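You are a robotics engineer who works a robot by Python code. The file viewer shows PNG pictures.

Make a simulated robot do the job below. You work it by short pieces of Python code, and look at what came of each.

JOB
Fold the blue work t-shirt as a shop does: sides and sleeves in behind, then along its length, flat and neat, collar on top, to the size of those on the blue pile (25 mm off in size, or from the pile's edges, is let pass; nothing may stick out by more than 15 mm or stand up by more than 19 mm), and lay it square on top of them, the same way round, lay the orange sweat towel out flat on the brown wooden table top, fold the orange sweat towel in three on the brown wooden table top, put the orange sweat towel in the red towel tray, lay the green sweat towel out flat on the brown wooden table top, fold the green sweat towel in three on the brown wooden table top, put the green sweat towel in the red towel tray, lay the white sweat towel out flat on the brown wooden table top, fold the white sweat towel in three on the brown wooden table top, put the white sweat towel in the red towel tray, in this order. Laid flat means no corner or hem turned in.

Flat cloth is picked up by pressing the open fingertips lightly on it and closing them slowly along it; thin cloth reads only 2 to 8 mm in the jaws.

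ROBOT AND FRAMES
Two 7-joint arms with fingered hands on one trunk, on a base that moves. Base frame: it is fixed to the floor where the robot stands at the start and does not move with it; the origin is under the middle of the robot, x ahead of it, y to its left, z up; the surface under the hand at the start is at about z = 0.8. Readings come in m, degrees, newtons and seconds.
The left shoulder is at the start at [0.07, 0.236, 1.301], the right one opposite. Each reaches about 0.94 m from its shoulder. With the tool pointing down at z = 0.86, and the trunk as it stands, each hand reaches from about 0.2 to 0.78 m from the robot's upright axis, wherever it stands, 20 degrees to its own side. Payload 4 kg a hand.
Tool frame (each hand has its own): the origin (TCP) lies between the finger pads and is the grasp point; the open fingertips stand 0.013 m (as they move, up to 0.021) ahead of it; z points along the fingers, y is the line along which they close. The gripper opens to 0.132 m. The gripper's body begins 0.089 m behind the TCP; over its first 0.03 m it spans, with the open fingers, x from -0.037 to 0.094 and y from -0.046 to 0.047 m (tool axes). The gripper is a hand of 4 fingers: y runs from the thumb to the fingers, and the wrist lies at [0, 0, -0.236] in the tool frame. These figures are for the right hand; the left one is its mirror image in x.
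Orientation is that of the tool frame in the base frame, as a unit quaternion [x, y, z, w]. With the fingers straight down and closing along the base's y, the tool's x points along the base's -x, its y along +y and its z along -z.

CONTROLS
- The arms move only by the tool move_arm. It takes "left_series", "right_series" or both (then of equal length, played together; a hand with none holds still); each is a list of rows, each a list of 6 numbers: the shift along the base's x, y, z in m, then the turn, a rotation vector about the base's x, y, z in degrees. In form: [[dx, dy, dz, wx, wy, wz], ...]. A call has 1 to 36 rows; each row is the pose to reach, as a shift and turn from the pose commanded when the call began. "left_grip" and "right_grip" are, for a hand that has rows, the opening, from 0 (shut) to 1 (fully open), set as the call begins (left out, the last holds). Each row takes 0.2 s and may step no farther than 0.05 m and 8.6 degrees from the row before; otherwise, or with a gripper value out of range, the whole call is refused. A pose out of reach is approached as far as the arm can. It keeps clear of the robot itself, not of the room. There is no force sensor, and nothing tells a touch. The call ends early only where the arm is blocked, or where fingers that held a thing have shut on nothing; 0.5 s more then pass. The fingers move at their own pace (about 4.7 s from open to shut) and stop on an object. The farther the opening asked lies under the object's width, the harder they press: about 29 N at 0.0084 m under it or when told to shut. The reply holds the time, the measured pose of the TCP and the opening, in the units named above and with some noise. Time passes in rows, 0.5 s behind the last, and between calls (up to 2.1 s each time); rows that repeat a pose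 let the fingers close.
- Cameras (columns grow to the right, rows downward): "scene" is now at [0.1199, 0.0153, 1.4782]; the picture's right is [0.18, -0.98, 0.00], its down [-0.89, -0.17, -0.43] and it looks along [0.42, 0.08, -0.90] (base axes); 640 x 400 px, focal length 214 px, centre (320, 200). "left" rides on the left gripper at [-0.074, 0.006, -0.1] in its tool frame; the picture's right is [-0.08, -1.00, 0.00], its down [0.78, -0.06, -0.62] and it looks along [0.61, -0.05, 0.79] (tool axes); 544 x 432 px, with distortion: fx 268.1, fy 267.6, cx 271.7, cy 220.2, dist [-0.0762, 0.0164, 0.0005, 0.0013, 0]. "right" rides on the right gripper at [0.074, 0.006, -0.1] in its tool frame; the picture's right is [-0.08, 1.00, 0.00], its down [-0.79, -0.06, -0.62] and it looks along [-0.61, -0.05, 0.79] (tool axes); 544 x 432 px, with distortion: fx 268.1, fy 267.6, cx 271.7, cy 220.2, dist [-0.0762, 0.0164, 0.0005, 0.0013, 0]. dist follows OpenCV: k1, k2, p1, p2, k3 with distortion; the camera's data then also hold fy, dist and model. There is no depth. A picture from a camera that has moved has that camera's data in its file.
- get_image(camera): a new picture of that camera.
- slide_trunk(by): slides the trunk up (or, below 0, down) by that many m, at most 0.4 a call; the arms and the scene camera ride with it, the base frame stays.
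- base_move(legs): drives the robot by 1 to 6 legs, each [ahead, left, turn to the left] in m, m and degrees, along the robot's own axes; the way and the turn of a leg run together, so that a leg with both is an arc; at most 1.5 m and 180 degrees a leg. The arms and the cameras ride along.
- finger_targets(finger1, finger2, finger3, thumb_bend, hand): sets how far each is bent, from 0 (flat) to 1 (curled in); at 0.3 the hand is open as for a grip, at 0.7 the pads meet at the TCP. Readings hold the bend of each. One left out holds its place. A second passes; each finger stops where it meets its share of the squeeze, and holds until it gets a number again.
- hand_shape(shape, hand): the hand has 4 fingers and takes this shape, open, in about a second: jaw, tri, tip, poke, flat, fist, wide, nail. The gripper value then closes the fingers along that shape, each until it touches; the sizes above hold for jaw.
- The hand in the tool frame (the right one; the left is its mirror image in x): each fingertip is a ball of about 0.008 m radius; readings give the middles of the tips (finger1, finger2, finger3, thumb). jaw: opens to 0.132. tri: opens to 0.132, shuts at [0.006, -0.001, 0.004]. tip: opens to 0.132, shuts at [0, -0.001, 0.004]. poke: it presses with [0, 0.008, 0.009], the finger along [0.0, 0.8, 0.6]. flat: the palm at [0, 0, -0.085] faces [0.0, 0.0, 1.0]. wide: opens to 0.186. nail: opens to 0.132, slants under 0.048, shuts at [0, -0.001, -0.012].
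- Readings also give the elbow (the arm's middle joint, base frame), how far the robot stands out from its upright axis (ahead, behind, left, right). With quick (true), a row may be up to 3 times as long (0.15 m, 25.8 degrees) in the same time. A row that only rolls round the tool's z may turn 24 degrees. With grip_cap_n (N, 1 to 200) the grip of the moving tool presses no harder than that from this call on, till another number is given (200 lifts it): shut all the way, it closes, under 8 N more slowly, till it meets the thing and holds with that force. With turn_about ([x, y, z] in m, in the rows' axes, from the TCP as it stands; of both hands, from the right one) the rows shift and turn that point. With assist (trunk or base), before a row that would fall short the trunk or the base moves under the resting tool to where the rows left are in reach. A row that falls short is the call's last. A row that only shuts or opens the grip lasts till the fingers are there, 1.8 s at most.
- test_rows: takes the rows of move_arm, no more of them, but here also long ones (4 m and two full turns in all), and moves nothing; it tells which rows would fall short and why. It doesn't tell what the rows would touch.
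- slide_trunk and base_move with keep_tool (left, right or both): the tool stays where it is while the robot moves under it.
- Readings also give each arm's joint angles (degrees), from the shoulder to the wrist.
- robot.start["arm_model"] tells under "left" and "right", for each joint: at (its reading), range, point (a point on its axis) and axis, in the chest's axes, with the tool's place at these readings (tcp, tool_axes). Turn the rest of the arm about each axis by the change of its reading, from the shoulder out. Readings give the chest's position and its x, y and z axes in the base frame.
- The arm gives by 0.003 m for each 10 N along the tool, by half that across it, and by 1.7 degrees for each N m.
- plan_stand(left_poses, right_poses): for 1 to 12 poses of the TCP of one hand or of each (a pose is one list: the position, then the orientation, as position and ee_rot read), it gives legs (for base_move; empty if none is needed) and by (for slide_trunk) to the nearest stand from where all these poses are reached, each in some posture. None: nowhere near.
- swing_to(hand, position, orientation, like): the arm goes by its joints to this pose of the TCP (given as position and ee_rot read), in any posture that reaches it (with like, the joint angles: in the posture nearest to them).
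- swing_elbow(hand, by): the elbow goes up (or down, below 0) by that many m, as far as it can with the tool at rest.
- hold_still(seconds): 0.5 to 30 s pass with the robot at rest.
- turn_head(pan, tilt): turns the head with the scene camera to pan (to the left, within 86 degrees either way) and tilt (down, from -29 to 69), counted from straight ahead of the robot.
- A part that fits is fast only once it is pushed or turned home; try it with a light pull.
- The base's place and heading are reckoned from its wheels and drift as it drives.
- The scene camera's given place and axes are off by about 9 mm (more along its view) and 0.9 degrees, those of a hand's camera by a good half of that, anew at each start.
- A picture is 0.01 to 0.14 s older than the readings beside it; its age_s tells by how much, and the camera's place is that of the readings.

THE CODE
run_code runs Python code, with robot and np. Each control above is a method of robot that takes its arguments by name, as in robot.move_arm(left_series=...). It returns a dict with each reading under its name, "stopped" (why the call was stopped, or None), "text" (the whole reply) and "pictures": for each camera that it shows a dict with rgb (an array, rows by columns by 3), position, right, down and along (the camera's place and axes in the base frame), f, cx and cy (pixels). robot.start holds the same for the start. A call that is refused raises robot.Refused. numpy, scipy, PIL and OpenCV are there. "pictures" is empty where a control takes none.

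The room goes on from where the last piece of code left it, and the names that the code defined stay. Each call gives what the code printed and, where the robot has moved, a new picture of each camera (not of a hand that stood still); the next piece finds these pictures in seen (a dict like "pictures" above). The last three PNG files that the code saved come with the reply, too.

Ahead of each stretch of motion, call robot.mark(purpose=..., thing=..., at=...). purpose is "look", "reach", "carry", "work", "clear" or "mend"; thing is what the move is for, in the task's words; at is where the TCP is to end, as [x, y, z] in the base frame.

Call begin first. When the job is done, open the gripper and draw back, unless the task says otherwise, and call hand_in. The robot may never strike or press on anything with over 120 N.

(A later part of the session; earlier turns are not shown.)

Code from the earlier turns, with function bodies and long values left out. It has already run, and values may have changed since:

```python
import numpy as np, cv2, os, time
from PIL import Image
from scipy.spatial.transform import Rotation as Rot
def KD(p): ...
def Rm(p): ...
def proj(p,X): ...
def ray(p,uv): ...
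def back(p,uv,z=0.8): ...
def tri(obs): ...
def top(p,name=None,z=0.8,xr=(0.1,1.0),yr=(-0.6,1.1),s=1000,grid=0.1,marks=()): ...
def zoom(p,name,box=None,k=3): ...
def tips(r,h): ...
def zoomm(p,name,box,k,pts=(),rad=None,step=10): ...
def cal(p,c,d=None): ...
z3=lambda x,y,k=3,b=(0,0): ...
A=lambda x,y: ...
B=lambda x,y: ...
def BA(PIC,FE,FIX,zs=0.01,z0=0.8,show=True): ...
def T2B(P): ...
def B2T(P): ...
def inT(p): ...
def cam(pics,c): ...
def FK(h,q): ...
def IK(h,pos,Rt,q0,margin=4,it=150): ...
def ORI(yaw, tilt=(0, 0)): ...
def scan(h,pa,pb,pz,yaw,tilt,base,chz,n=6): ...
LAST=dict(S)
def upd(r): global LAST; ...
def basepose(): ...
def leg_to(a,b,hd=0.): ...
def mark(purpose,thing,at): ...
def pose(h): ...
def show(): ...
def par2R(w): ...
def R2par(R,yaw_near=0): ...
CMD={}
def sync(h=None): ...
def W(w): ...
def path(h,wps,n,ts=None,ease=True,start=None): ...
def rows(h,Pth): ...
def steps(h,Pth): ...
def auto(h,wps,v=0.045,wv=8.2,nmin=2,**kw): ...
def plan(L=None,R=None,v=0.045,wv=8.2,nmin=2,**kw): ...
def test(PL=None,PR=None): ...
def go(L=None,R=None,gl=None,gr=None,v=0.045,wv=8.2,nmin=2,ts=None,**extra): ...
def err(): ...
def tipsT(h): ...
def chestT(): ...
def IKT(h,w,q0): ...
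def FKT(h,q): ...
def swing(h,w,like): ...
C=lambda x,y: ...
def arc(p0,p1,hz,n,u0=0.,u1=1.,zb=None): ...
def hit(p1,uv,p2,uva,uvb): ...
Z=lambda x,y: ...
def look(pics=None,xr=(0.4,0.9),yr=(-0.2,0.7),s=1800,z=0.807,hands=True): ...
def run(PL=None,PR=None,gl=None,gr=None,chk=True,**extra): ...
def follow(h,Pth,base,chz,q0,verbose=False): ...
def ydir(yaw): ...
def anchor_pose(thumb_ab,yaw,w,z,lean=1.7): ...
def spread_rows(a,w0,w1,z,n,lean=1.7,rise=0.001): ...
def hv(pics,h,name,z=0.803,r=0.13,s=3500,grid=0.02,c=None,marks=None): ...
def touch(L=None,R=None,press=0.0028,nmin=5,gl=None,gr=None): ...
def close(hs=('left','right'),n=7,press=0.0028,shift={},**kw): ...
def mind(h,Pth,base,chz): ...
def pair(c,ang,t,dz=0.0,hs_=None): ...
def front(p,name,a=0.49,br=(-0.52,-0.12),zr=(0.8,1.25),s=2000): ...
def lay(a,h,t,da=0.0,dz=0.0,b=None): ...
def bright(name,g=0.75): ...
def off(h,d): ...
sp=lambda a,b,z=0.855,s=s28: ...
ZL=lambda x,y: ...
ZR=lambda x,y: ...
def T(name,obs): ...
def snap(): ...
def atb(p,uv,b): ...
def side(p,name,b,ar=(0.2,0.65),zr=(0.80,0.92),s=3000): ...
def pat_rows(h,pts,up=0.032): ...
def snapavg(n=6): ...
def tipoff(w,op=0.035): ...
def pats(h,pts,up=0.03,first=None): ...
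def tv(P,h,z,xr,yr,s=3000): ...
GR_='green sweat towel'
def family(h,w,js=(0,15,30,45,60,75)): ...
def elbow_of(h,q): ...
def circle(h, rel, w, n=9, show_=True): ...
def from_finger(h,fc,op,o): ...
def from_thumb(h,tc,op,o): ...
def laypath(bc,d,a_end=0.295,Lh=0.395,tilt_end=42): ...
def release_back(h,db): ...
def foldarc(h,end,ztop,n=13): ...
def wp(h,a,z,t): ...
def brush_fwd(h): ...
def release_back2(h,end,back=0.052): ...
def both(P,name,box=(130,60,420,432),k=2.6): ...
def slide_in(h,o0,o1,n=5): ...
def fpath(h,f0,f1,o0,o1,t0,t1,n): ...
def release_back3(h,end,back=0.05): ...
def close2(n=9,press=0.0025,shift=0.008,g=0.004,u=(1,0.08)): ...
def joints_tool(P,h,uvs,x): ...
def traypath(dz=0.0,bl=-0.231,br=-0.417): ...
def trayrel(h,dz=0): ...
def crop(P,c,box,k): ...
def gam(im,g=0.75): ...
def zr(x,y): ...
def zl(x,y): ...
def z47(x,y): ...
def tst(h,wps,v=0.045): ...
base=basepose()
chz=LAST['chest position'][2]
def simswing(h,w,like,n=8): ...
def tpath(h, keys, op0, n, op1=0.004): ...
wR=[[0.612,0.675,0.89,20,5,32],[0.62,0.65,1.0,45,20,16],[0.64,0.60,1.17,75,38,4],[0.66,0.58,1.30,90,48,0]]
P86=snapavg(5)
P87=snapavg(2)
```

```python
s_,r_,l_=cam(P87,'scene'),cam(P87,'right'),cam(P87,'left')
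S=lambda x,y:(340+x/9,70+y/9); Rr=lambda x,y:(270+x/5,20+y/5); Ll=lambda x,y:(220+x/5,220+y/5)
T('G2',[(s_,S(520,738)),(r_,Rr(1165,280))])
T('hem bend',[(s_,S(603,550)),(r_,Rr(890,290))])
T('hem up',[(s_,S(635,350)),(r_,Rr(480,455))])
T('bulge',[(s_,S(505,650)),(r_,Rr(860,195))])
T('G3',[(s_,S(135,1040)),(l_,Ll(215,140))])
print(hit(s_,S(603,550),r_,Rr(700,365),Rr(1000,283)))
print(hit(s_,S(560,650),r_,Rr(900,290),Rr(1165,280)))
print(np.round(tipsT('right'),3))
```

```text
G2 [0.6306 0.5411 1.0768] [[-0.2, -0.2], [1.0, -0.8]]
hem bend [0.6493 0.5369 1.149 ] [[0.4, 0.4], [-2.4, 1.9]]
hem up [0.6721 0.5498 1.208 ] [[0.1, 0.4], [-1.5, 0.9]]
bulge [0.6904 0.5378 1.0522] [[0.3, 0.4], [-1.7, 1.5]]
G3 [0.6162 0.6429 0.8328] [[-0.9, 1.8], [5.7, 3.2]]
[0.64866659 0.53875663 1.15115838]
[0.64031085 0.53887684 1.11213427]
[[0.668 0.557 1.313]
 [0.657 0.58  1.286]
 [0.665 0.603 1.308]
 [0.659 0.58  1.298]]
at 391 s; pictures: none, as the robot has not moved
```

```python
for yaw in(0,-90,-170):
    print('yaw',yaw); res=circle('right',np.array([0.66,0.58,1.30])-[base[0],base[1],chz],[yaw,48,0])
print('end of lay'); res=circle('right',np.array([0.295,-0.11,0.837-chz]),[-170,42,0])
print('end of lay 90'); res=circle('right',np.array([0.295,-0.11,0.837-chz]),[90,42,0])
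```

```text
yaw 0
0 0.0 [  29   -9   -6  123  -37 -108  -51] elb [ 0.26 -0.18 -0.28]
15 0.0 [  31    5  -20  124   -5 -106  -64] elb [ 0.27 -0.26 -0.28]
30 0.0 [  39   17  -36  123   27 -107  -77] elb [ 0.3  -0.32 -0.25]
45 0.0 [  50   26  -54  121   56 -111  -88] elb [ 0.33 -0.36 -0.19]
60 1.0 [  64   30  -71  120   78 -115  -95] elb [ 0.35 -0.39 -0.13]
75 10.5 [  70   32  -80  120   84 -115  -94] elb [ 0.36 -0.39 -0.1 ]
90 12.4 [101  36 -88 119 -84 -35  79] elb [ 0.36 -0.42  0.06]
105 1.8 [105  34 -92 119 -84 -33  83] elb [ 0.36 -0.41  0.08]
120 0.0 [ 118   32 -108  120  -73  -29   87] elb [ 0.34 -0.4   0.14]
135 0.0 [ 131   26 -125  121  -59  -24   91] elb [ 0.32 -0.37  0.2 ]
yaw -90
0 0.0 [  29   -9   -6  123  -37 -108   39] elb [ 0.26 -0.18 -0.28]
15 0.0 [  31    5  -20  124   -5 -107   26] elb [ 0.27 -0.26 -0.28]
30 0.0 [  39   17  -36  123   27 -107   13] elb [ 0.3  -0.32 -0.25]
45 0.0 [  50   26  -54  121   56 -111    2] elb [ 0.33 -0.36 -0.19]
60 1.0 [  64   30  -71  120   78 -115   -5] elb [ 0.35 -0.39 -0.13]
75 10.5 [  70   32  -80  120   84 -115   -4] elb [ 0.36 -0.39 -0.1 ]
90 12.4 [101  36 -88 119 -84 -35 169] elb [ 0.36 -0.42  0.06]
105 2.5 [105  35 -92 119 -84 -33 172] elb [ 0.36 -0.41  0.08]
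120 6.9 [ 116   34 -105  119  -73  -28  172] elb [ 0.34 -0.41  0.13]
135 10.9 [ 135   21 -129  122  -58  -24 -172] elb [ 0.32 -0.34  0.22]
yaw -170
0 0.0 [  29   -9   -6  123  -37 -108  119] elb [ 0.26 -0.18 -0.28]
15 0.0 [  31    5  -20  124   -5 -107  106] elb [ 0.27 -0.26 -0.28]
30 0.0 [  39   17  -36  123   27 -107   93] elb [ 0.3  -0.32 -0.25]
45 0.0 [  50   25  -54  121   56 -111   82] elb [ 0.33 -0.36 -0.19]
60 1.0 [  64   30  -71  120   78 -115   75] elb [ 0.35 -0.39 -0.13]
75 10.5 [  70   32  -80  120   84 -115   76] elb [ 0.36 -0.39 -0.1 ]
90 12.4 [ 101   36  -88  119  -84  -35 -111] elb [ 0.36 -0.42  0.06]
105 1.8 [ 105   34  -92  119  -84  -33 -107] elb [ 0.36 -0.41  0.08]
120 0.0 [ 118   32 -108  120  -73  -29 -103] elb [ 0.34 -0.4   0.14]
135 0.0 [ 131   26 -125  121  -59  -24  -99] elb [ 0.32 -0.37  0.2 ]
end of lay
0 0.0 [-16  28 -70 105  61 -37  97] elb [-0.01 -0.38 -0.31]
15 0.0 [ -3  31 -87 104  71 -44 104] elb [ 0.05 -0.39 -0.31]
30 0.0 [  10   31 -105  103   79  -51  110] elb [ 0.12 -0.39 -0.31]
45 3.1 [  21   29 -120  102   84  -58  117] elb [ 0.17 -0.38 -0.3 ]
60 9.2 [  31   26 -133  102   84  -65  128] elb [ 0.22 -0.37 -0.29]
75 7.6 [  42   14 -124  101  -84  -97  -72] elb [ 0.29 -0.3  -0.26]
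90 0.0 [  49   11 -133  103  -74  -92  -74] elb [ 0.31 -0.28 -0.24]
105 8.1 [  58    9 -147  109  -31  -89 -103] elb [ 0.35 -0.28 -0.2 ]
120 13.5 [  56   -3 -147  102  -84  -80  -47] elb [ 0.34 -0.2  -0.22]
135 23.2 [  57   -4 -147  103  -84  -77  -47] elb [ 0.34 -0.2  -0.21]
end of lay 90
0 0.0 [ -16   28  -70  105   61  -37 -163] elb [-0.01 -0.38 -0.31]
15 0.0 [  -3   31  -87  104   71  -44 -156] elb [ 0.05 -0.39 -0.31]
30 0.0 [  10   31 -105  103   79  -51 -150] elb [ 0.12 -0.39 -0.31]
45 3.1 [  21   29 -120  102   84  -58 -143] elb [ 0.17 -0.38 -0.3 ]
60 9.2 [  31   26 -133  102   84  -65 -132] elb [ 0.22 -0.37 -0.29]
75 7.6 [  42   14 -124  101  -84  -97   28] elb [ 0.29 -0.3  -0.26]
90 0.0 [  49   11 -133  103  -74  -92   26] elb [ 0.31 -0.28 -0.24]
105 8.1 [  58    9 -147  109  -31  -89   -3] elb [ 0.35 -0.28 -0.2 ]
120 13.5 [  56   -3 -147  103  -84  -80   53] elb [ 0.34 -0.2  -0.22]
135 23.2 [  57   -4 -147  103  -84  -77   53] elb [ 0.34 -0.2  -0.21]
at 391 s; pictures: none, as the robot has not moved
```

```python
def simswing2(h,w,like,n=8):
    q1,e,er=IKT(h,w,like); q0=np.array(LAST[h+'_joint angles'],float); c,Rc=chestT()
    print(np.round(q1),round(e,1),round(er,1)); y=CMD[h][3]
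    for u in np.linspace(0,1,n+1):
        p,R,pts,_=FK(h,q0+(q1-q0)*u); p=c+Rc@p; R=Rc@R
        pr=R2par(Rot.from_matrix(R),y); y=pr[0]
        print(round(u,2),np.round(p,3),np.round(pr))
simswing2('right',[0.66,0.58,1.30,0,48,0],[31,5,-20,124,-5,-106,-64])
simswing2('right',[0.68,0.58,1.29,0,58,0],[31,5,-20,124,-25,-96,-44])
res=circle('right',np.array([0.70,0.58,1.29])-[base[0],base[1],chz],[20,65,0])
```

```text
[  31.    4.  -21.  124.   -5. -107.  -65.] 0.0 0.0
0.0 [0.657 0.577 1.302] [90. 48.  0.]
0.12 [0.649 0.69  1.313] [97. 53. 18.]
0.25 [0.633 0.774 1.349] [98. 57. 33.]
0.38 [0.623 0.818 1.398] [91. 63. 42.]
0.5 [0.628 0.819 1.443] [76. 72. 41.]
0.62 [0.647 0.782 1.463] [55. 78. 31.]
0.75 [0.669 0.719 1.445] [33. 76. 16.]
0.88 [0.679 0.647 1.388] [14. 65.  5.]
1.0 [0.66 0.58 1.3 ] [-0. 48. -0.]
[ 28.  10. -20. 124. -26. -93. -43.] 0.0 0.0
0.0 [0.657 0.577 1.302] [90. 48.  0.]
0.12 [0.647 0.675 1.302] [95. 51. 16.]
0.25 [0.632 0.75  1.321] [94. 53. 29.]
0.38 [0.623 0.796 1.354] [88. 57. 38.]
0.5 [0.627 0.806 1.388] [76. 63. 41.]
0.62 [0.644 0.783 1.408] [58. 70. 36.]
0.75 [0.668 0.732 1.401] [38. 73. 25.]
0.88 [0.685 0.66  1.361] [18. 69. 11.]
1.0 [0.68 0.58 1.29] [ 0. 58.  0.]
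0 17.9 [ 33  -2  -5 117 -84 -94 -22] elb [ 0.28 -0.22 -0.27]
15 10.7 [ 35   5 -12 117 -84 -91 -13] elb [ 0.29 -0.26 -0.26]
30 4.5 [ 39  13 -20 117 -84 -87  -3] elb [ 0.3  -0.31 -0.25]
45 0.1 [ 45  22 -30 117 -84 -83   9] elb [ 0.32 -0.35 -0.21]
60 2.4 [ 55  29 -43 118 -84 -77  23] elb [ 0.34 -0.39 -0.16]
75 1.7 [ 68  34 -60 117 -84 -71  38] elb [ 0.35 -0.41 -0.1 ]
90 0.0 [ 82  36 -77 118 -81 -65  48] elb [ 0.36 -0.42 -0.03]
105 0.0 [ 97  35 -95 119 -74 -60  56] elb [ 0.37 -0.41  0.03]
120 0.0 [ 111   31 -113  119  -65  -55   64] elb [ 0.36 -0.39  0.1 ]
135 0.0 [ 123   24 -128  120  -57  -50   71] elb [ 0.35 -0.36  0.16]
at 391 s; pictures: none, as the robot has not moved
```

```python
def tlong(h,P):
    return robot.test_rows(**{h+'_series':rows(h,np.array(P))})['text'][:330].split('\n')[0]
for tl,aa in((48,0.66),(62,0.70),(75,0.73),(85,0.75)):
    P=path('right',[[0.66,0.58,1.30,0,48,0],[aa,0.55,1.29,-80,tl,0],[aa,0.53,1.29,-150,tl,0],[0.70,0.53,1.28,-225,55,0]],30,ease=False)
    print(tl,tlong('right',P))
for tl,aa in((70,0.72),(80,0.74)):
    print(tl); res=circle('right',np.array([aa,0.55,1.29])-[base[0],base[1],chz],[0,tl,0])
```

```text
48 every row is in reach
62 every row is in reach
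75 every row is in reach
85 right hand would fall short: row 18, 19, 20, 21, 22, 23, 24 (row 18: joint 3, 7 at its end (1 is at the shoulder); short by 0.001 m and 7.0 degrees; another posture of the arm reaches the last pose; with assist the robot looks for a place from which the rows are in reach)
70
0 0.0 [  20   -3  -22  119   48  -65 -123] elb [ 0.22 -0.21 -0.31]
15 0.0 [  23    9  -29  120   45  -68 -106] elb [ 0.23 -0.28 -0.31]
30 0.0 [ 28  21 -36 120  35 -72 -84] elb [ 0.24 -0.35 -0.28]
45 0.0 [ 34  33 -41 121  12 -74 -51] elb [ 0.26 -0.41 -0.24]
60 0.0 [ 45  41 -49 121 -18 -73 -13] elb [ 0.28 -0.45 -0.18]
75 0.0 [ 62  46 -63 120 -38 -71  17] elb [ 0.31 -0.47 -0.11]
90 0.0 [ 80  46 -83 119 -46 -68  39] elb [ 0.33 -0.47 -0.04]
105 0.0 [  98   43 -102  119  -48  -64   55] elb [ 0.34 -0.46  0.03]
120 0.0 [ 112   37 -120  119  -47  -60   68] elb [ 0.34 -0.43  0.1 ]
135 0.0 [ 123   28 -135  120  -43  -57   80] elb [ 0.34 -0.38  0.16]
80
0 0.0 [  15   -2  -17  117   27  -50 -106] elb [ 0.18 -0.21 -0.33]
15 0.0 [ 19  10 -27 117  31 -52 -94] elb [ 0.2  -0.28 -0.32]
30 0.0 [ 25  21 -37 116  35 -55 -82] elb [ 0.23 -0.35 -0.29]
45 0.0 [ 33  32 -49 116  38 -59 -69] elb [ 0.25 -0.4  -0.25]
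60 0.0 [ 45  40 -64 116  38 -62 -55] elb [ 0.28 -0.44 -0.19]
75 0.0 [ 60  45 -82 116  35 -65 -38] elb [ 0.3  -0.46 -0.13]
90 0.0 [  79   47 -102  117   27  -68  -18] elb [ 0.32 -0.47 -0.06]
105 0.0 [  96   45 -119  117   14  -70    8] elb [ 0.33 -0.46  0.01]
120 0.0 [ 110   38 -132  117   -5  -70   36] elb [ 0.34 -0.43  0.08]
135 0.0 [ 119   28 -141  117  -21  -69   64] elb [ 0.35 -0.38  0.14]
at 391 s; pictures: scene
```

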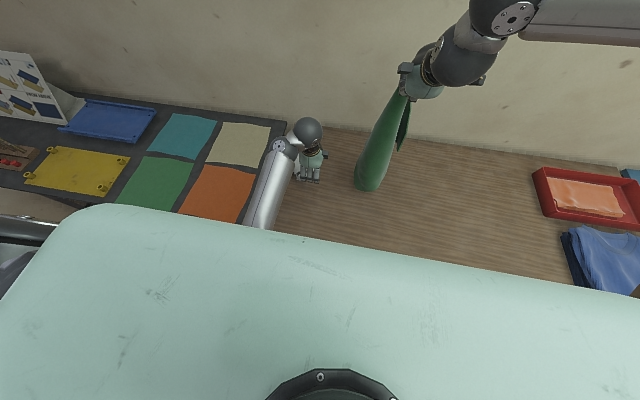

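```python
mark('work',GR_,[0.655,0.59,1.305])
go(None,[[0.655,0.59,1.305,-5,42,0]],wv=8.0); show()
for i in range(2): snap()
P88=snapavg(2)
Image.fromarray(gam(crop(P88,'scene',(330,60,440,200),8),0.6)).save('s.png')
Image.fromarray(crop(P88,'right',(0,0,544,432),2)).save('r.png')
```

```text
left [0.5888 0.8136 0.9701] y [-0.98  0.01 -0.21] z [ 0.21  0.   -0.98] w 0.0784 jaw [10.1, -5.6, -6.5, 99.1, -38.5, -99.6, -135.2] elb [0.21 0.9  1.11]
right [0.6558 0.5895 1.3047] y [0.06 1.   0.06] z [ 0.67  0.01 -0.75] w 0.0 jaw [121.8, 29.7, -108.2, 117.8, -72.2, -18.6, 90.7] elb [0.38 0.32 1.61]
base [ 0.0457  0.7049 -1.0428] chest 1.4479 t 394.5
at 396 s; pictures: scene, right, s.png, r.png
```

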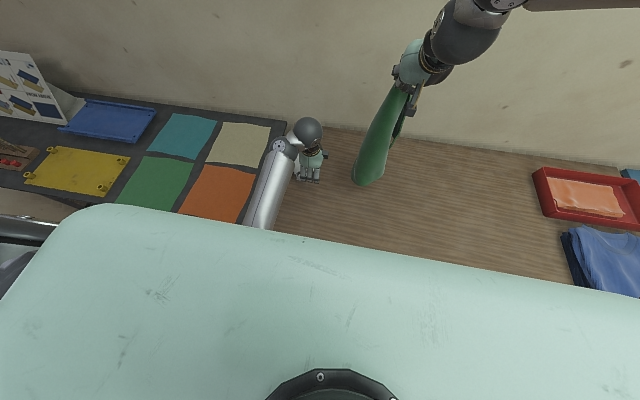

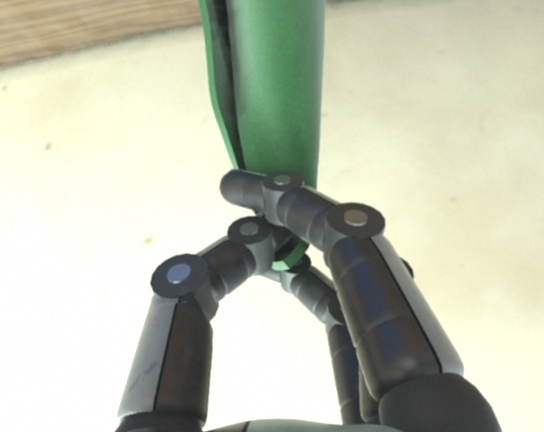

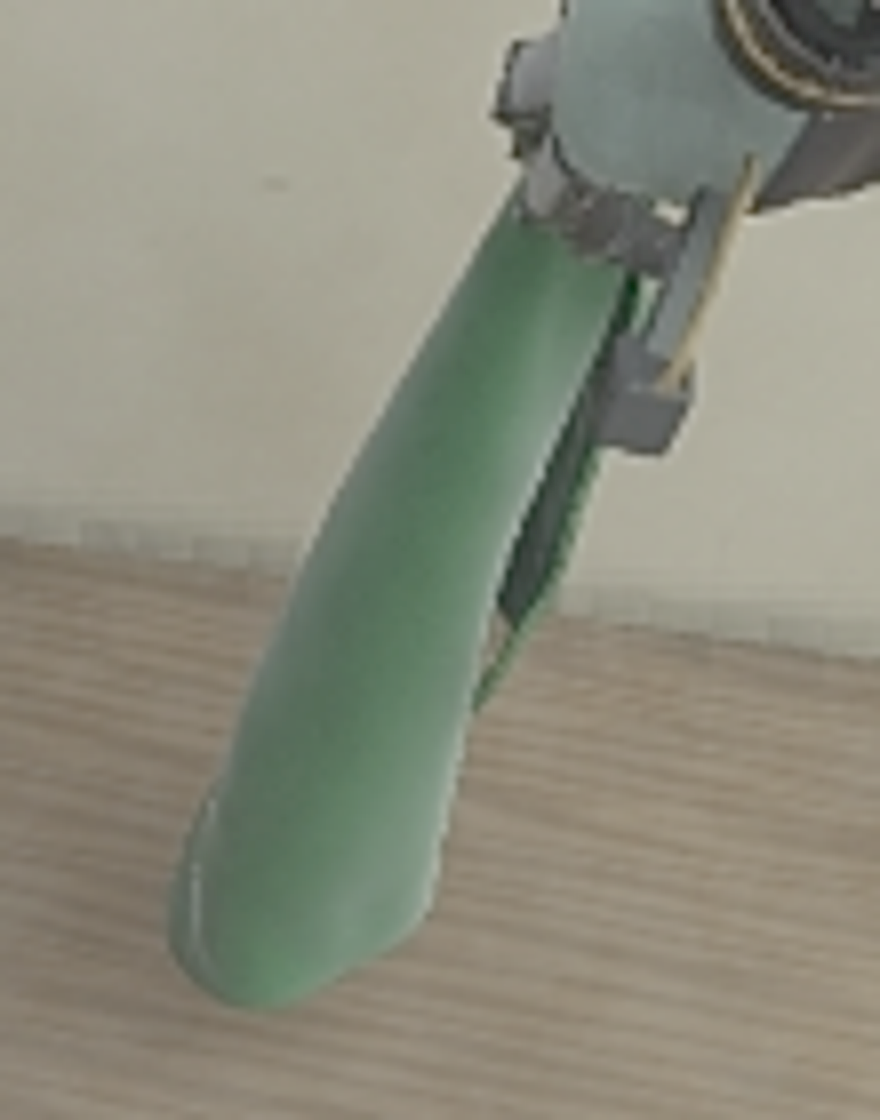

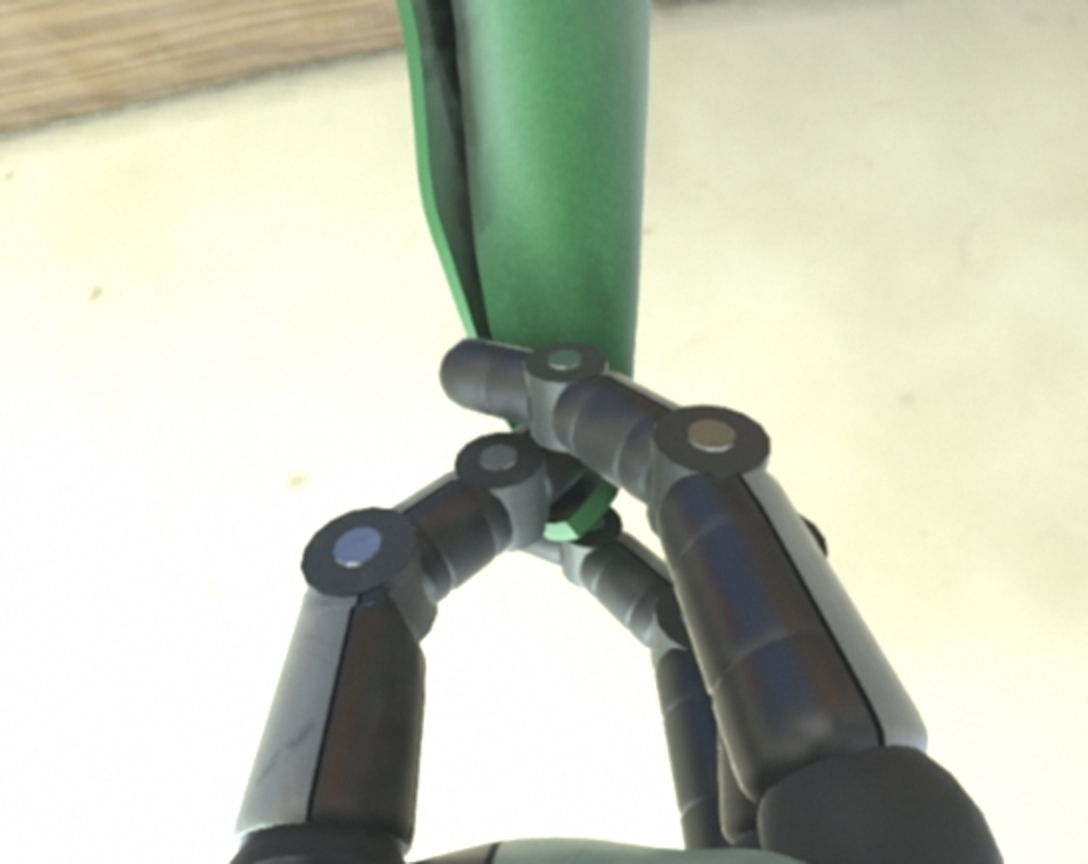

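```python
P=path('right',[[0.67,0.585,1.305,-50,50,0],[0.68,0.58,1.305,-105,52,0]],14)
print(steps('right',P))
run(None,P); show()
for i in range(2): snap()
P89=snapavg(2)
Image.fromarray(gam(crop(P89,'scene',(330,60,440,200),8),0.6)).save('s.png')
Image.fromarray(crop(P89,'right',(0,0,544,432),2)).save('r.png')
```

```text
(np.float64(0.0027191054713404253), np.float64(8.743785793470169))
Traceback (most recent call last):
  File "code189", line 3, in <module>
    run(None,P); show()
    ~~~^^^^^^^^
  File "code30", line 9, in run
    if not t.startswith('every row'): raise RuntimeError(t)
                                      ^^^^^^^^^^^^^^^^^^^^^
RuntimeError: right hand would fall short: row 13, 14 (row 13: joint 5, 7 at its end (1 is at the shoulder); short by 0.001 m and 7.0 degrees; another posture of the arm reaches the last pose; with assist the robot looks for a place from which the rows are in reach)
right fingertips at the last pose, as now bent (base frame): [[0.521, 0.74, 1.3], [0.548, 0.716, 1.311], [0.528, 0.695, 1.294], [0.536, 0.716, 1.306]]
at 396 s; pictures: scene
```

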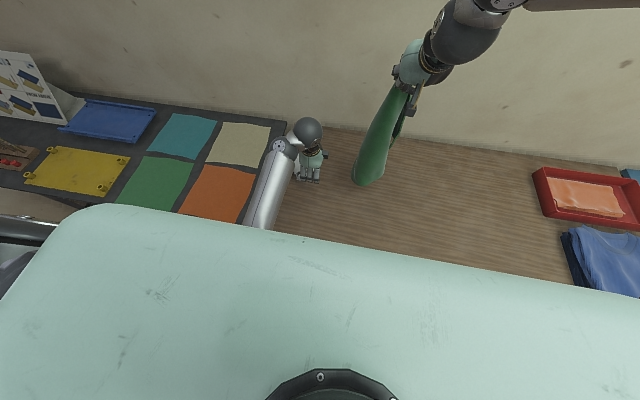

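```python
cands={}
for tl,aa in((62,0.70),(68,0.72),(74,0.73)):
    P=path('right',[[aa,0.565,1.305,-50,tl,0],[aa,0.555,1.305,-120,tl,0]],18); cands[tl]=P
    print(tl,steps('right',P),tlong('right',P))
```

```text
62 (np.float64(0.008538889382309315), np.float64(7.8636472288379045)) right hand would fall short: row 17, 18 (row 17: joint 5, 7 at its end (1 is at the shoulder); short by 0.002 m and 5.0 degrees; another posture of the arm reaches the last pose; with assist the robot looks for a place from which the rows are in reach)
68 (np.float64(0.011404816877675682), np.float64(7.9252682188235655)) every row is in reach
74 (np.float64(0.012646245390893719), np.float64(8.015036823266598)) every row is in reach
at 396 s; pictures: scene
```

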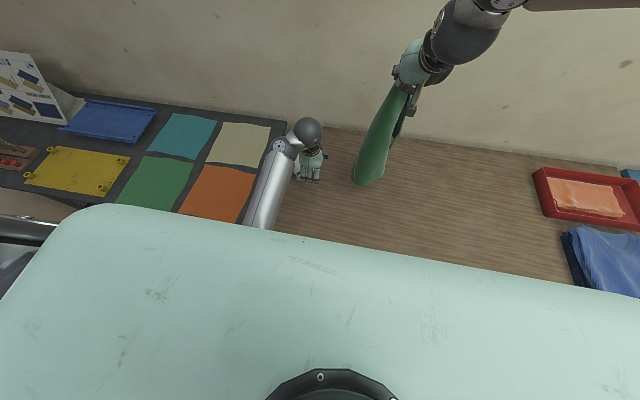

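```python
mark('work',GR_,[0.72,0.555,1.305])
run(None,cands[68]); show()
for i in range(2): snap()
P89=snapavg(2)
Image.fromarray(gam(crop(P89,'scene',(330,50,450,200),8),0.6)).save('s.png')
Image.fromarray(crop(P89,'right',(0,0,544,432),2)).save('r.png')
```

```text
left [0.5884 0.8132 0.9702] y [-0.98  0.01 -0.21] z [ 0.21  0.   -0.98] w 0.0784 jaw [10.1, -5.5, -6.5, 99.1, -38.4, -99.6, -135.2] elb [0.21 0.91 1.11]
right [0.7199 0.5549 1.3048] y [ 0.32 -0.5   0.8 ] z [ 0.93 -0.   -0.37] w 0.0 jaw [83.0, 43.0, -78.8, 119.4, -63.5, -64.9, 172.1] elb [0.38 0.25 1.42]
base [ 0.0457  0.7049 -1.0428] chest 1.448 t 400.6
at 408 s; pictures: scene, right, s.png, r.png
```

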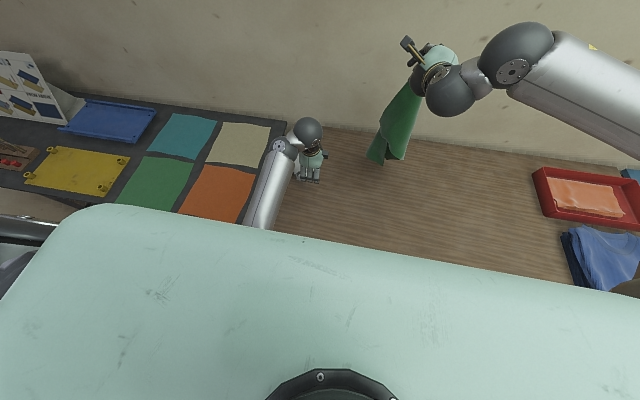

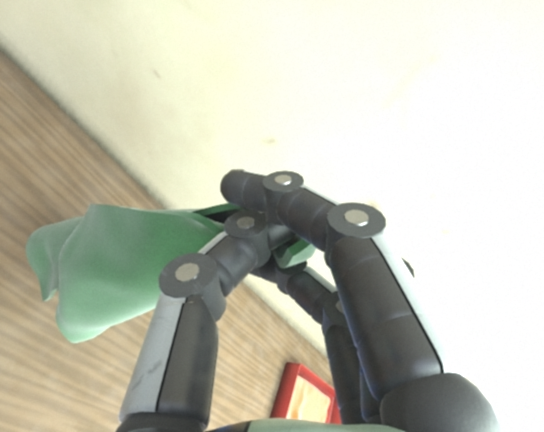

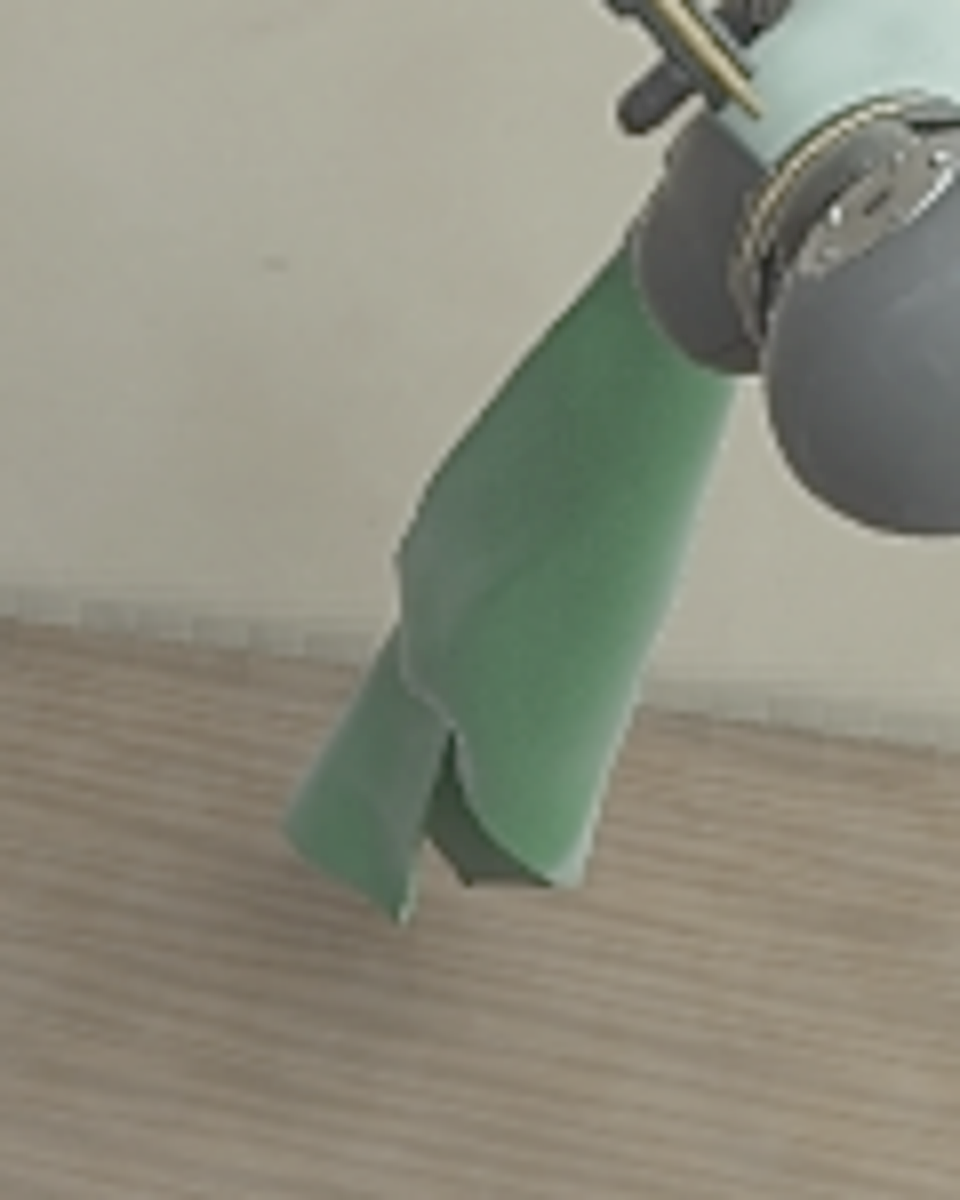

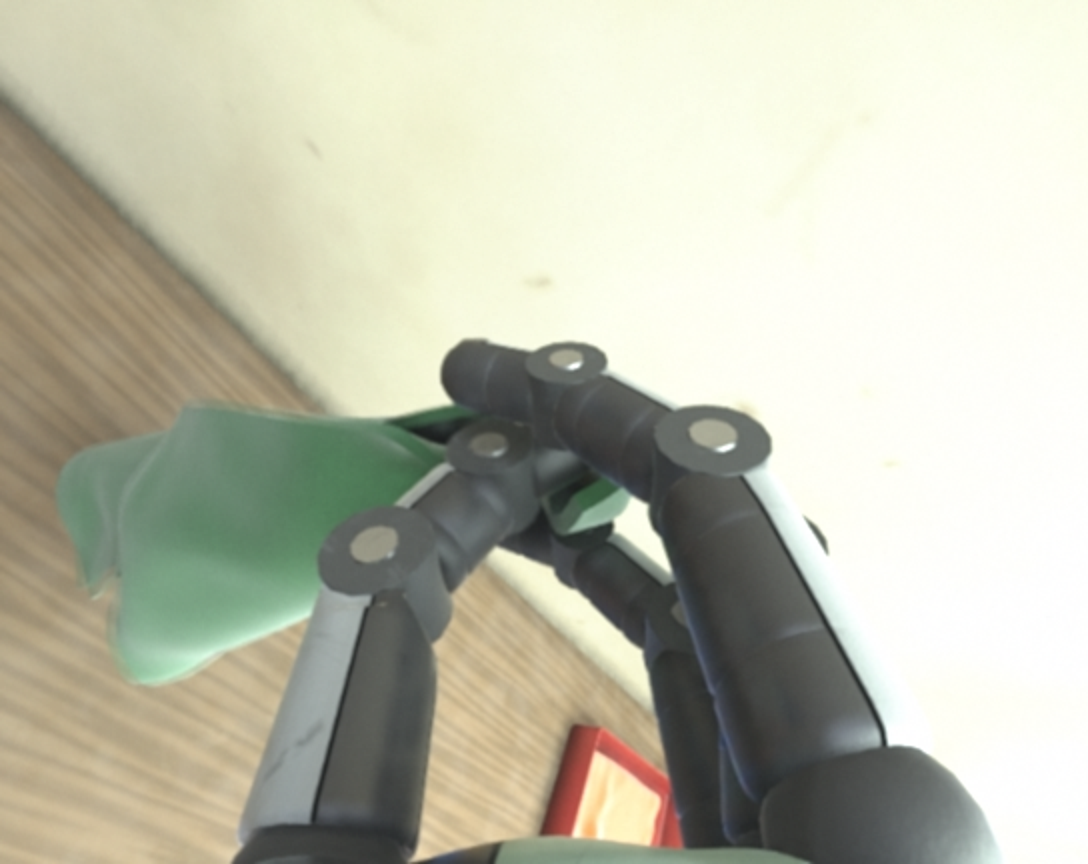

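```python
P90=snapavg(1)
s_,r_=cam(P90,'scene'),cam(P90,'right')
Image.fromarray(gam(crop(P90,'scene',(355,70,425,175),12),0.6)).save('s.png')
Image.fromarray(crop(P90,'right',(10,170,260,360),5)).save('r.png')
Image.fromarray(gam(crop(P90,'left',(220,220,480,432),4),0.55)).save('l.png')
print(np.round(r_['position'],3))
```

```text
[0.642 0.622 1.384]
at 412 s; pictures: s.png, r.png, l.png
```

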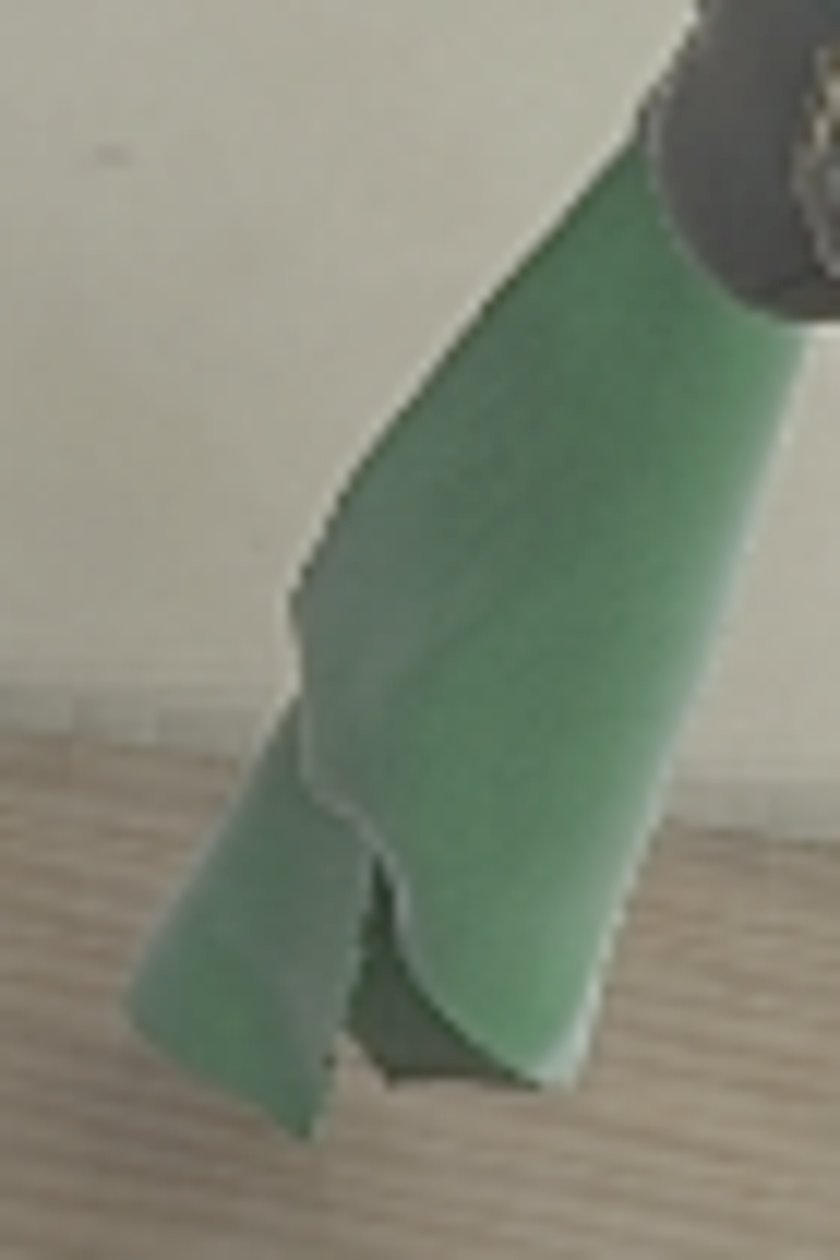

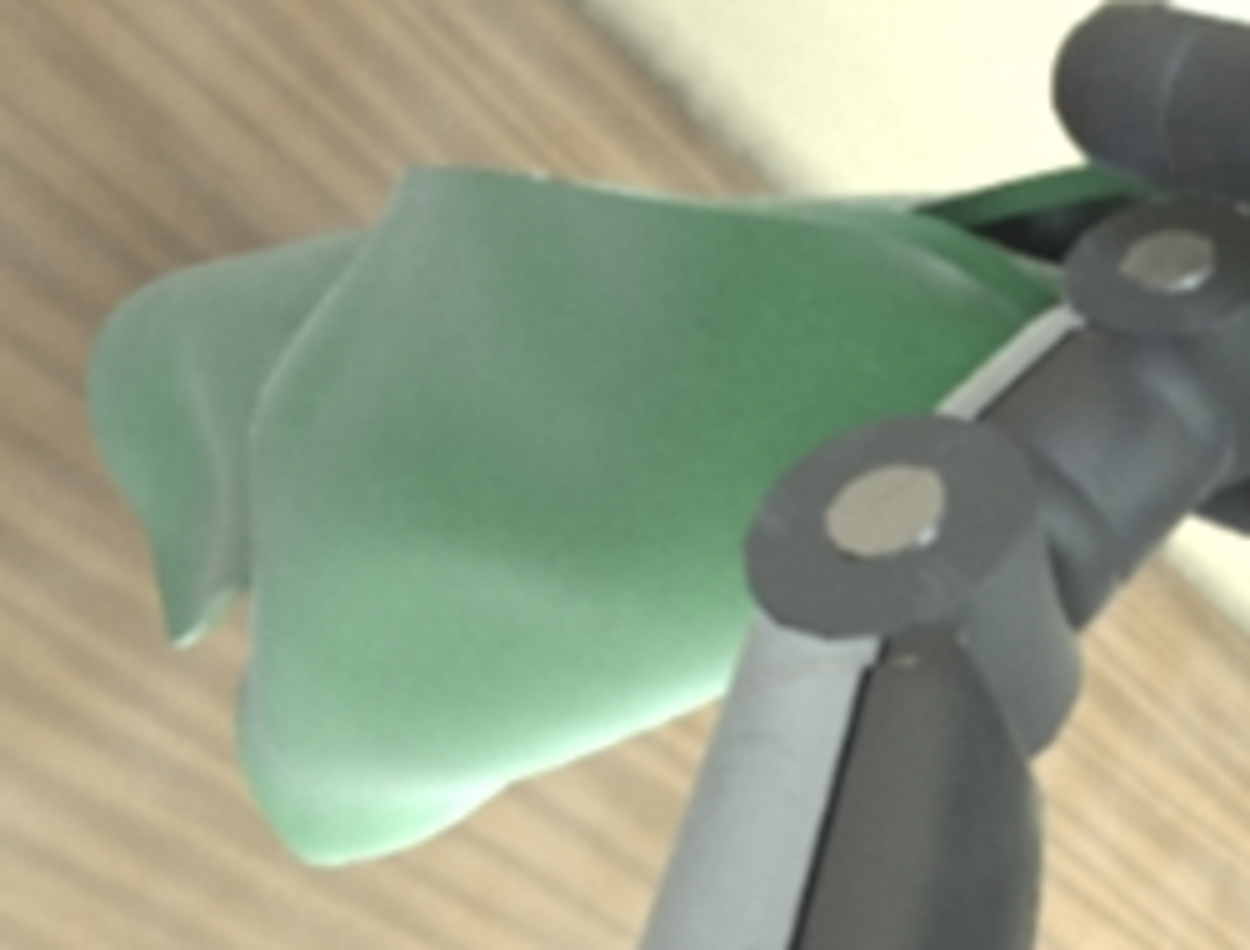

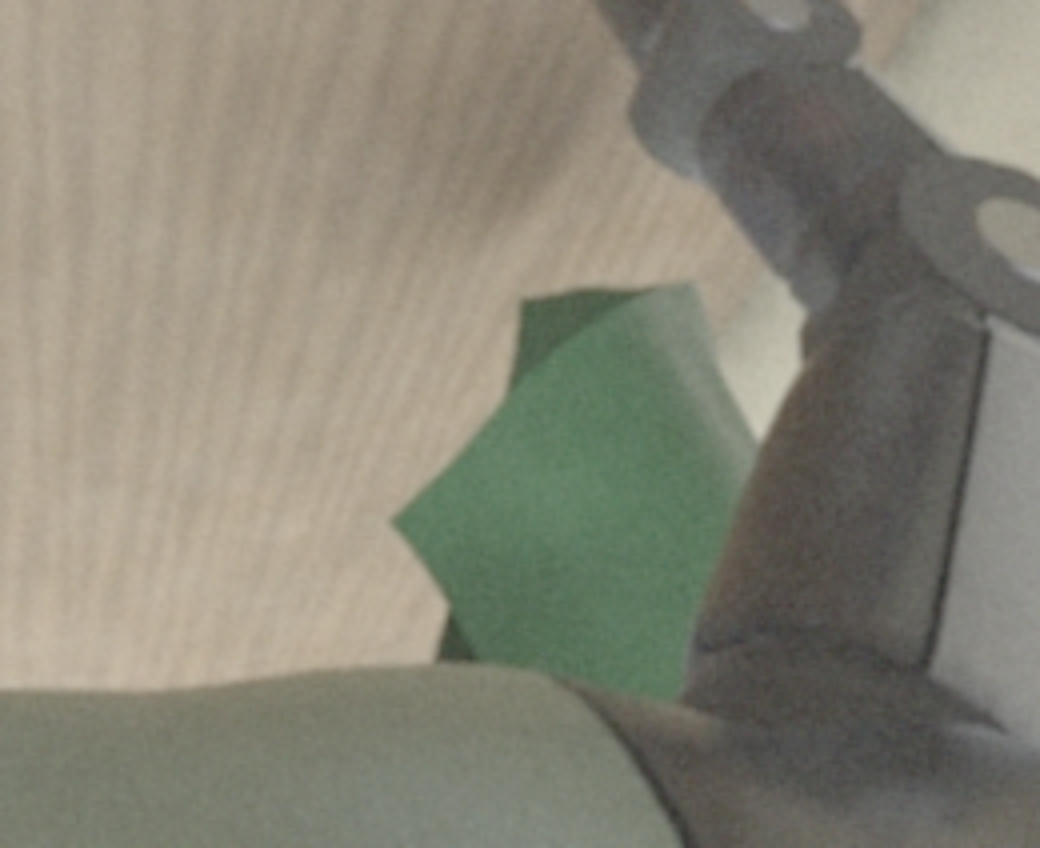

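```python
S=lambda x,y:(355+x/12,70+y/12); Rr=lambda x,y:(10+x/5,170+y/5)
T('G2',[(s_,S(290,603)),(r_,Rr(407,168))])
print('short hem',np.round(hit(s_,S(345,490),r_,Rr(450,168),Rr(620,190)),3),np.round(hit(s_,S(480,305),r_,Rr(650,195),Rr(850,205)),3))
print('long hem',np.round(hit(s_,S(303,700),r_,Rr(380,215),Rr(300,330)),3),np.round(hit(s_,S(315,795),r_,Rr(300,330),Rr(255,420)),3),np.round(hit(s_,S(390,865),r_,Rr(255,420),Rr(250,600)),3))
T('G4',[(s_,S(308,1138)),(r_,Rr(178,648))])
T('fold',[(s_,S(565,1085)),(r_,Rr(320,865))])
```

```text
G2 [0.756  0.6031 1.0772] [[0.9, 0.2], [-2.2, -2.6]]
short hem [0.731 0.607 1.141] [0.718 0.594 1.209]
long hem [0.752 0.594 1.046] [0.72  0.588 1.041] [0.682 0.569 1.058]
G4 [0.669  0.5556 0.9438] [[1.7, 0.2], [-4.4, -3.0]]
fold [0.6405 0.5096 1.0242] [[-0.4, 0.0], [1.0, 0.6]]
at 412 s; pictures: none, as the robot has not moved
```

```python
def rotz_pose(w,ang,pos):
    t=np.hypot(w[4],w[5]); ph=np.arctan2(w[5],w[4])+np.radians(ang)
    return W(list(pos)+[w[3]+ang,t*np.cos(ph),t*np.sin(ph)])
c=CMD['right'].copy()
wps=[rotz_pose(c,31,[0.675,0.58,1.305]),rotz_pose(c,62,[0.61,0.60,1.305])]
P=path('right',wps,12); print(np.round(wps,2),steps('right',P),tlong('right',P))
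mark('work',GR_,[0.61,0.60,1.305])
run(None,P); show()
for i in range(2): snap()
P91=snapavg(1)
Image.fromarray(gam(crop(P91,'scene',(330,50,450,200),8),0.6)).save('s.png')
Image.fromarray(crop(P91,'right',(10,150,260,360),5)).save('r.png')
```

```text
[[  0.68   0.58   1.3  -89.    58.29  35.02]
 [  0.61   0.6    1.3  -58.    31.92  60.04]] (np.float64(0.012679256318727185), np.float64(5.992260641399258)) every row is in reach
left [0.5884 0.8128 0.9702] y [-0.98  0.01 -0.21] z [ 0.21  0.   -0.98] w 0.0784 jaw [10.2, -5.6, -6.4, 99.0, -38.5, -99.6, -135.2] elb [0.21 0.91 1.11]
right [0.6094 0.5993 1.3052] y [0.6  0.05 0.8 ] z [ 0.43  0.82 -0.38] w 0.0 jaw [77.6, 69.5, -79.1, 121.3, -24.8, 9.2, 111.8] elb [0.25 0.16 1.42]
base [ 0.0457  0.7049 -1.0428] chest 1.4478 t 416.3
at 422 s; pictures: scene, right, s.png, r.png
```

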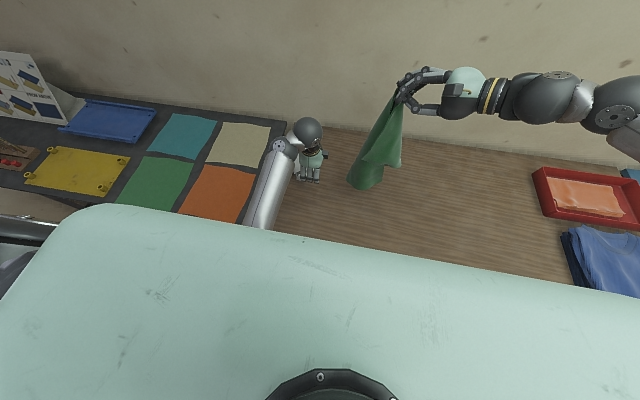

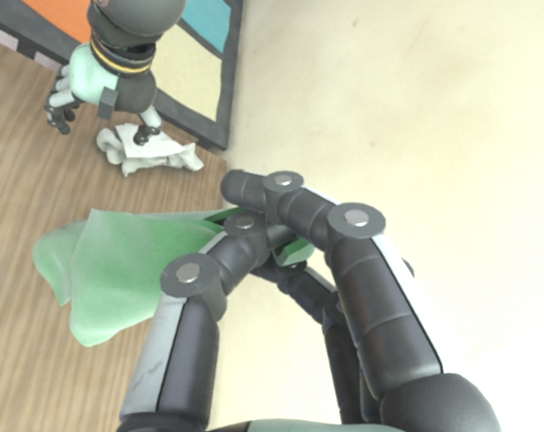

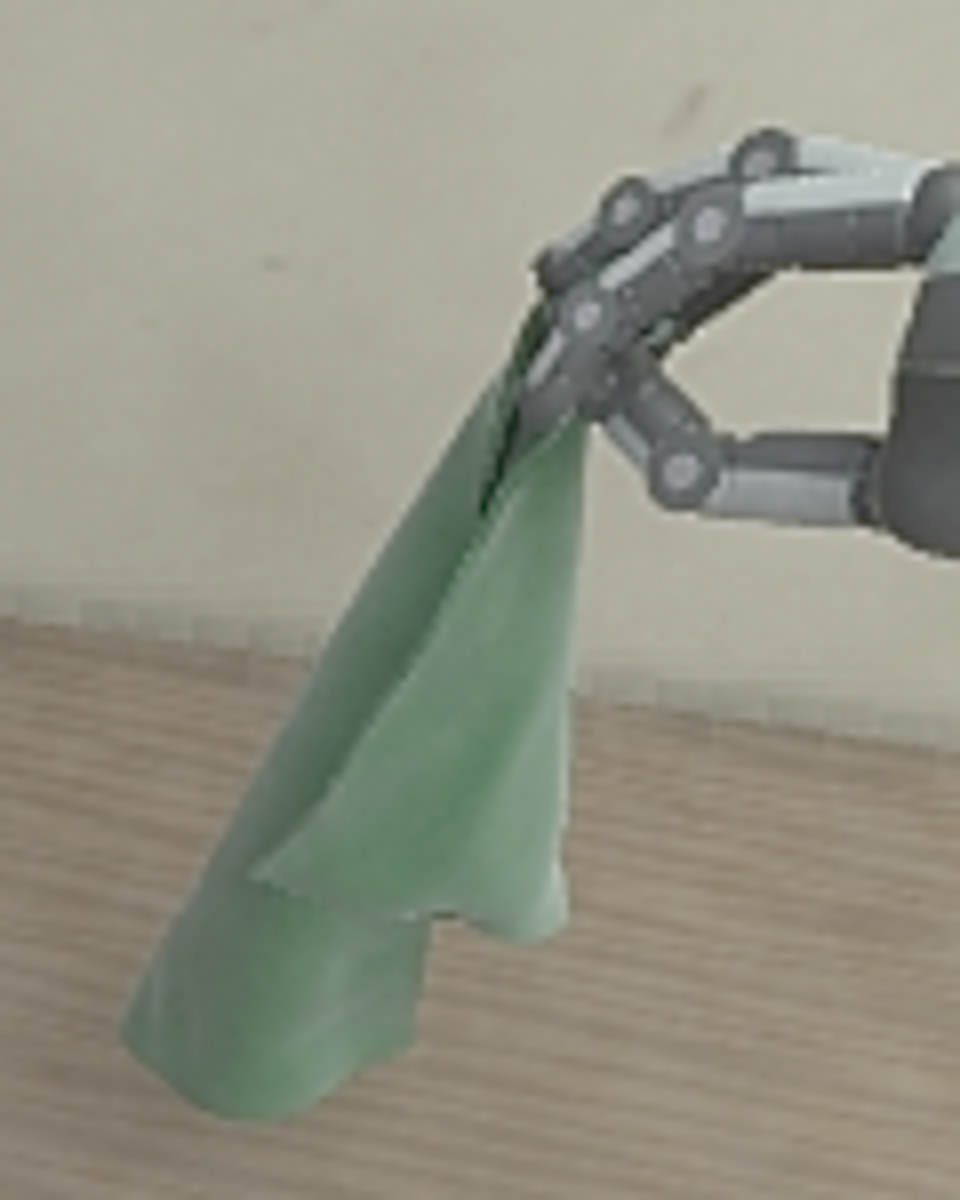

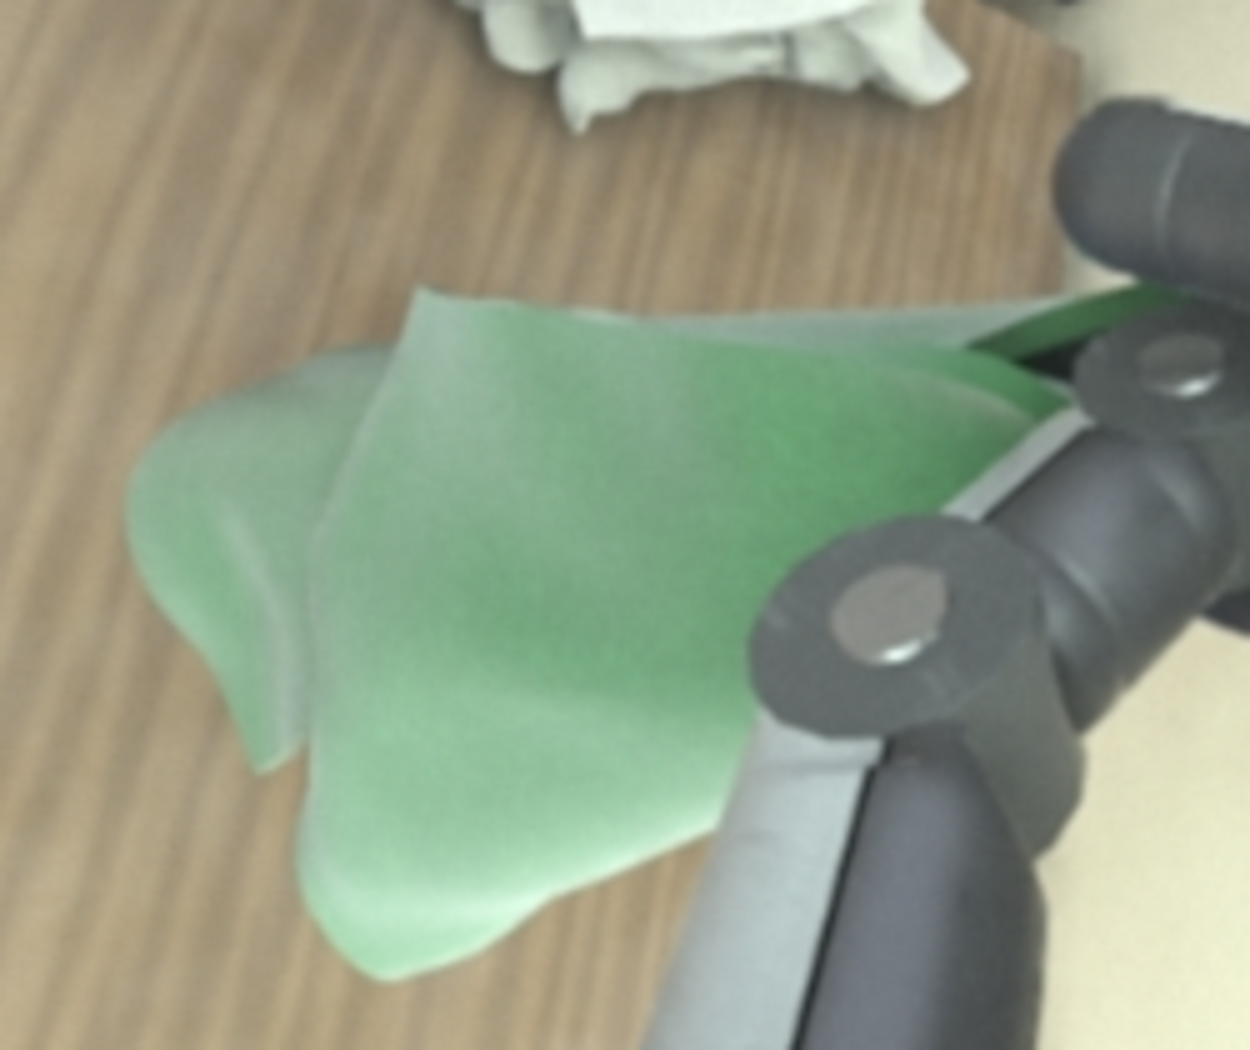

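```python
s_,r_=cam(P91,'scene'),cam(P91,'right')
S=lambda x,y:(330+x/8,50+y/8); Rr=lambda x,y:(10+x/5,150+y/5)
T('G2',[(s_,S(250,878)),(r_,Rr(420,288))])
print('short hem',np.round(hit(s_,S(325,795),r_,Rr(450,297),Rr(640,322)),3),np.round(hit(s_,S(410,665),r_,Rr(650,325),Rr(850,345)),3))
print('long hem',np.round(hit(s_,S(320,905),r_,Rr(400,345),Rr(340,480)),3),np.round(hit(s_,S(400,917),r_,Rr(340,480),Rr(312,590)),3))
preL=W([0.595,0.745,1.115,88,2,-62])
simswing('left',preL,[40,40,-45,88,-59,5,-69])
```

```text
G2 [0.5901 0.6522 1.0639] [[-0.2, -0.3], [-0.9, 0.7]]
short hem [0.582 0.635 1.129] [0.59  0.621 1.19 ]
long hem [0.588 0.621 1.054] [0.585 0.589 1.058]
[ 40.  39. -41.  90. -65.  15. -60.] 0.0 0.0
0.0 [0.586 0.811 0.972] min tip z 0.957 z [ 0.21  0.   -0.98]
0.12 [0.642 0.789 0.997] min tip z 0.971 z [ 0.41 -0.1  -0.91]
0.25 [0.679 0.762 1.025] min tip z 0.99 z [ 0.54 -0.23 -0.81]
0.38 [0.696 0.736 1.049] min tip z 1.009 z [ 0.58 -0.38 -0.72]
0.5 [0.696 0.715 1.068] min tip z 1.025 z [ 0.55 -0.53 -0.64]
0.62 [0.682 0.704 1.081] min tip z 1.038 z [ 0.46 -0.66 -0.59]
0.75 [0.657 0.705 1.091] min tip z 1.051 z [ 0.33 -0.77 -0.55]
0.88 [0.627 0.719 1.101] min tip z 1.067 z [ 0.18 -0.84 -0.51]
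1.0 [0.595 0.745 1.115] min tip z 1.09 z [ 0.03 -0.88 -0.47]
at 422 s; pictures: none, as the robot has not moved
```

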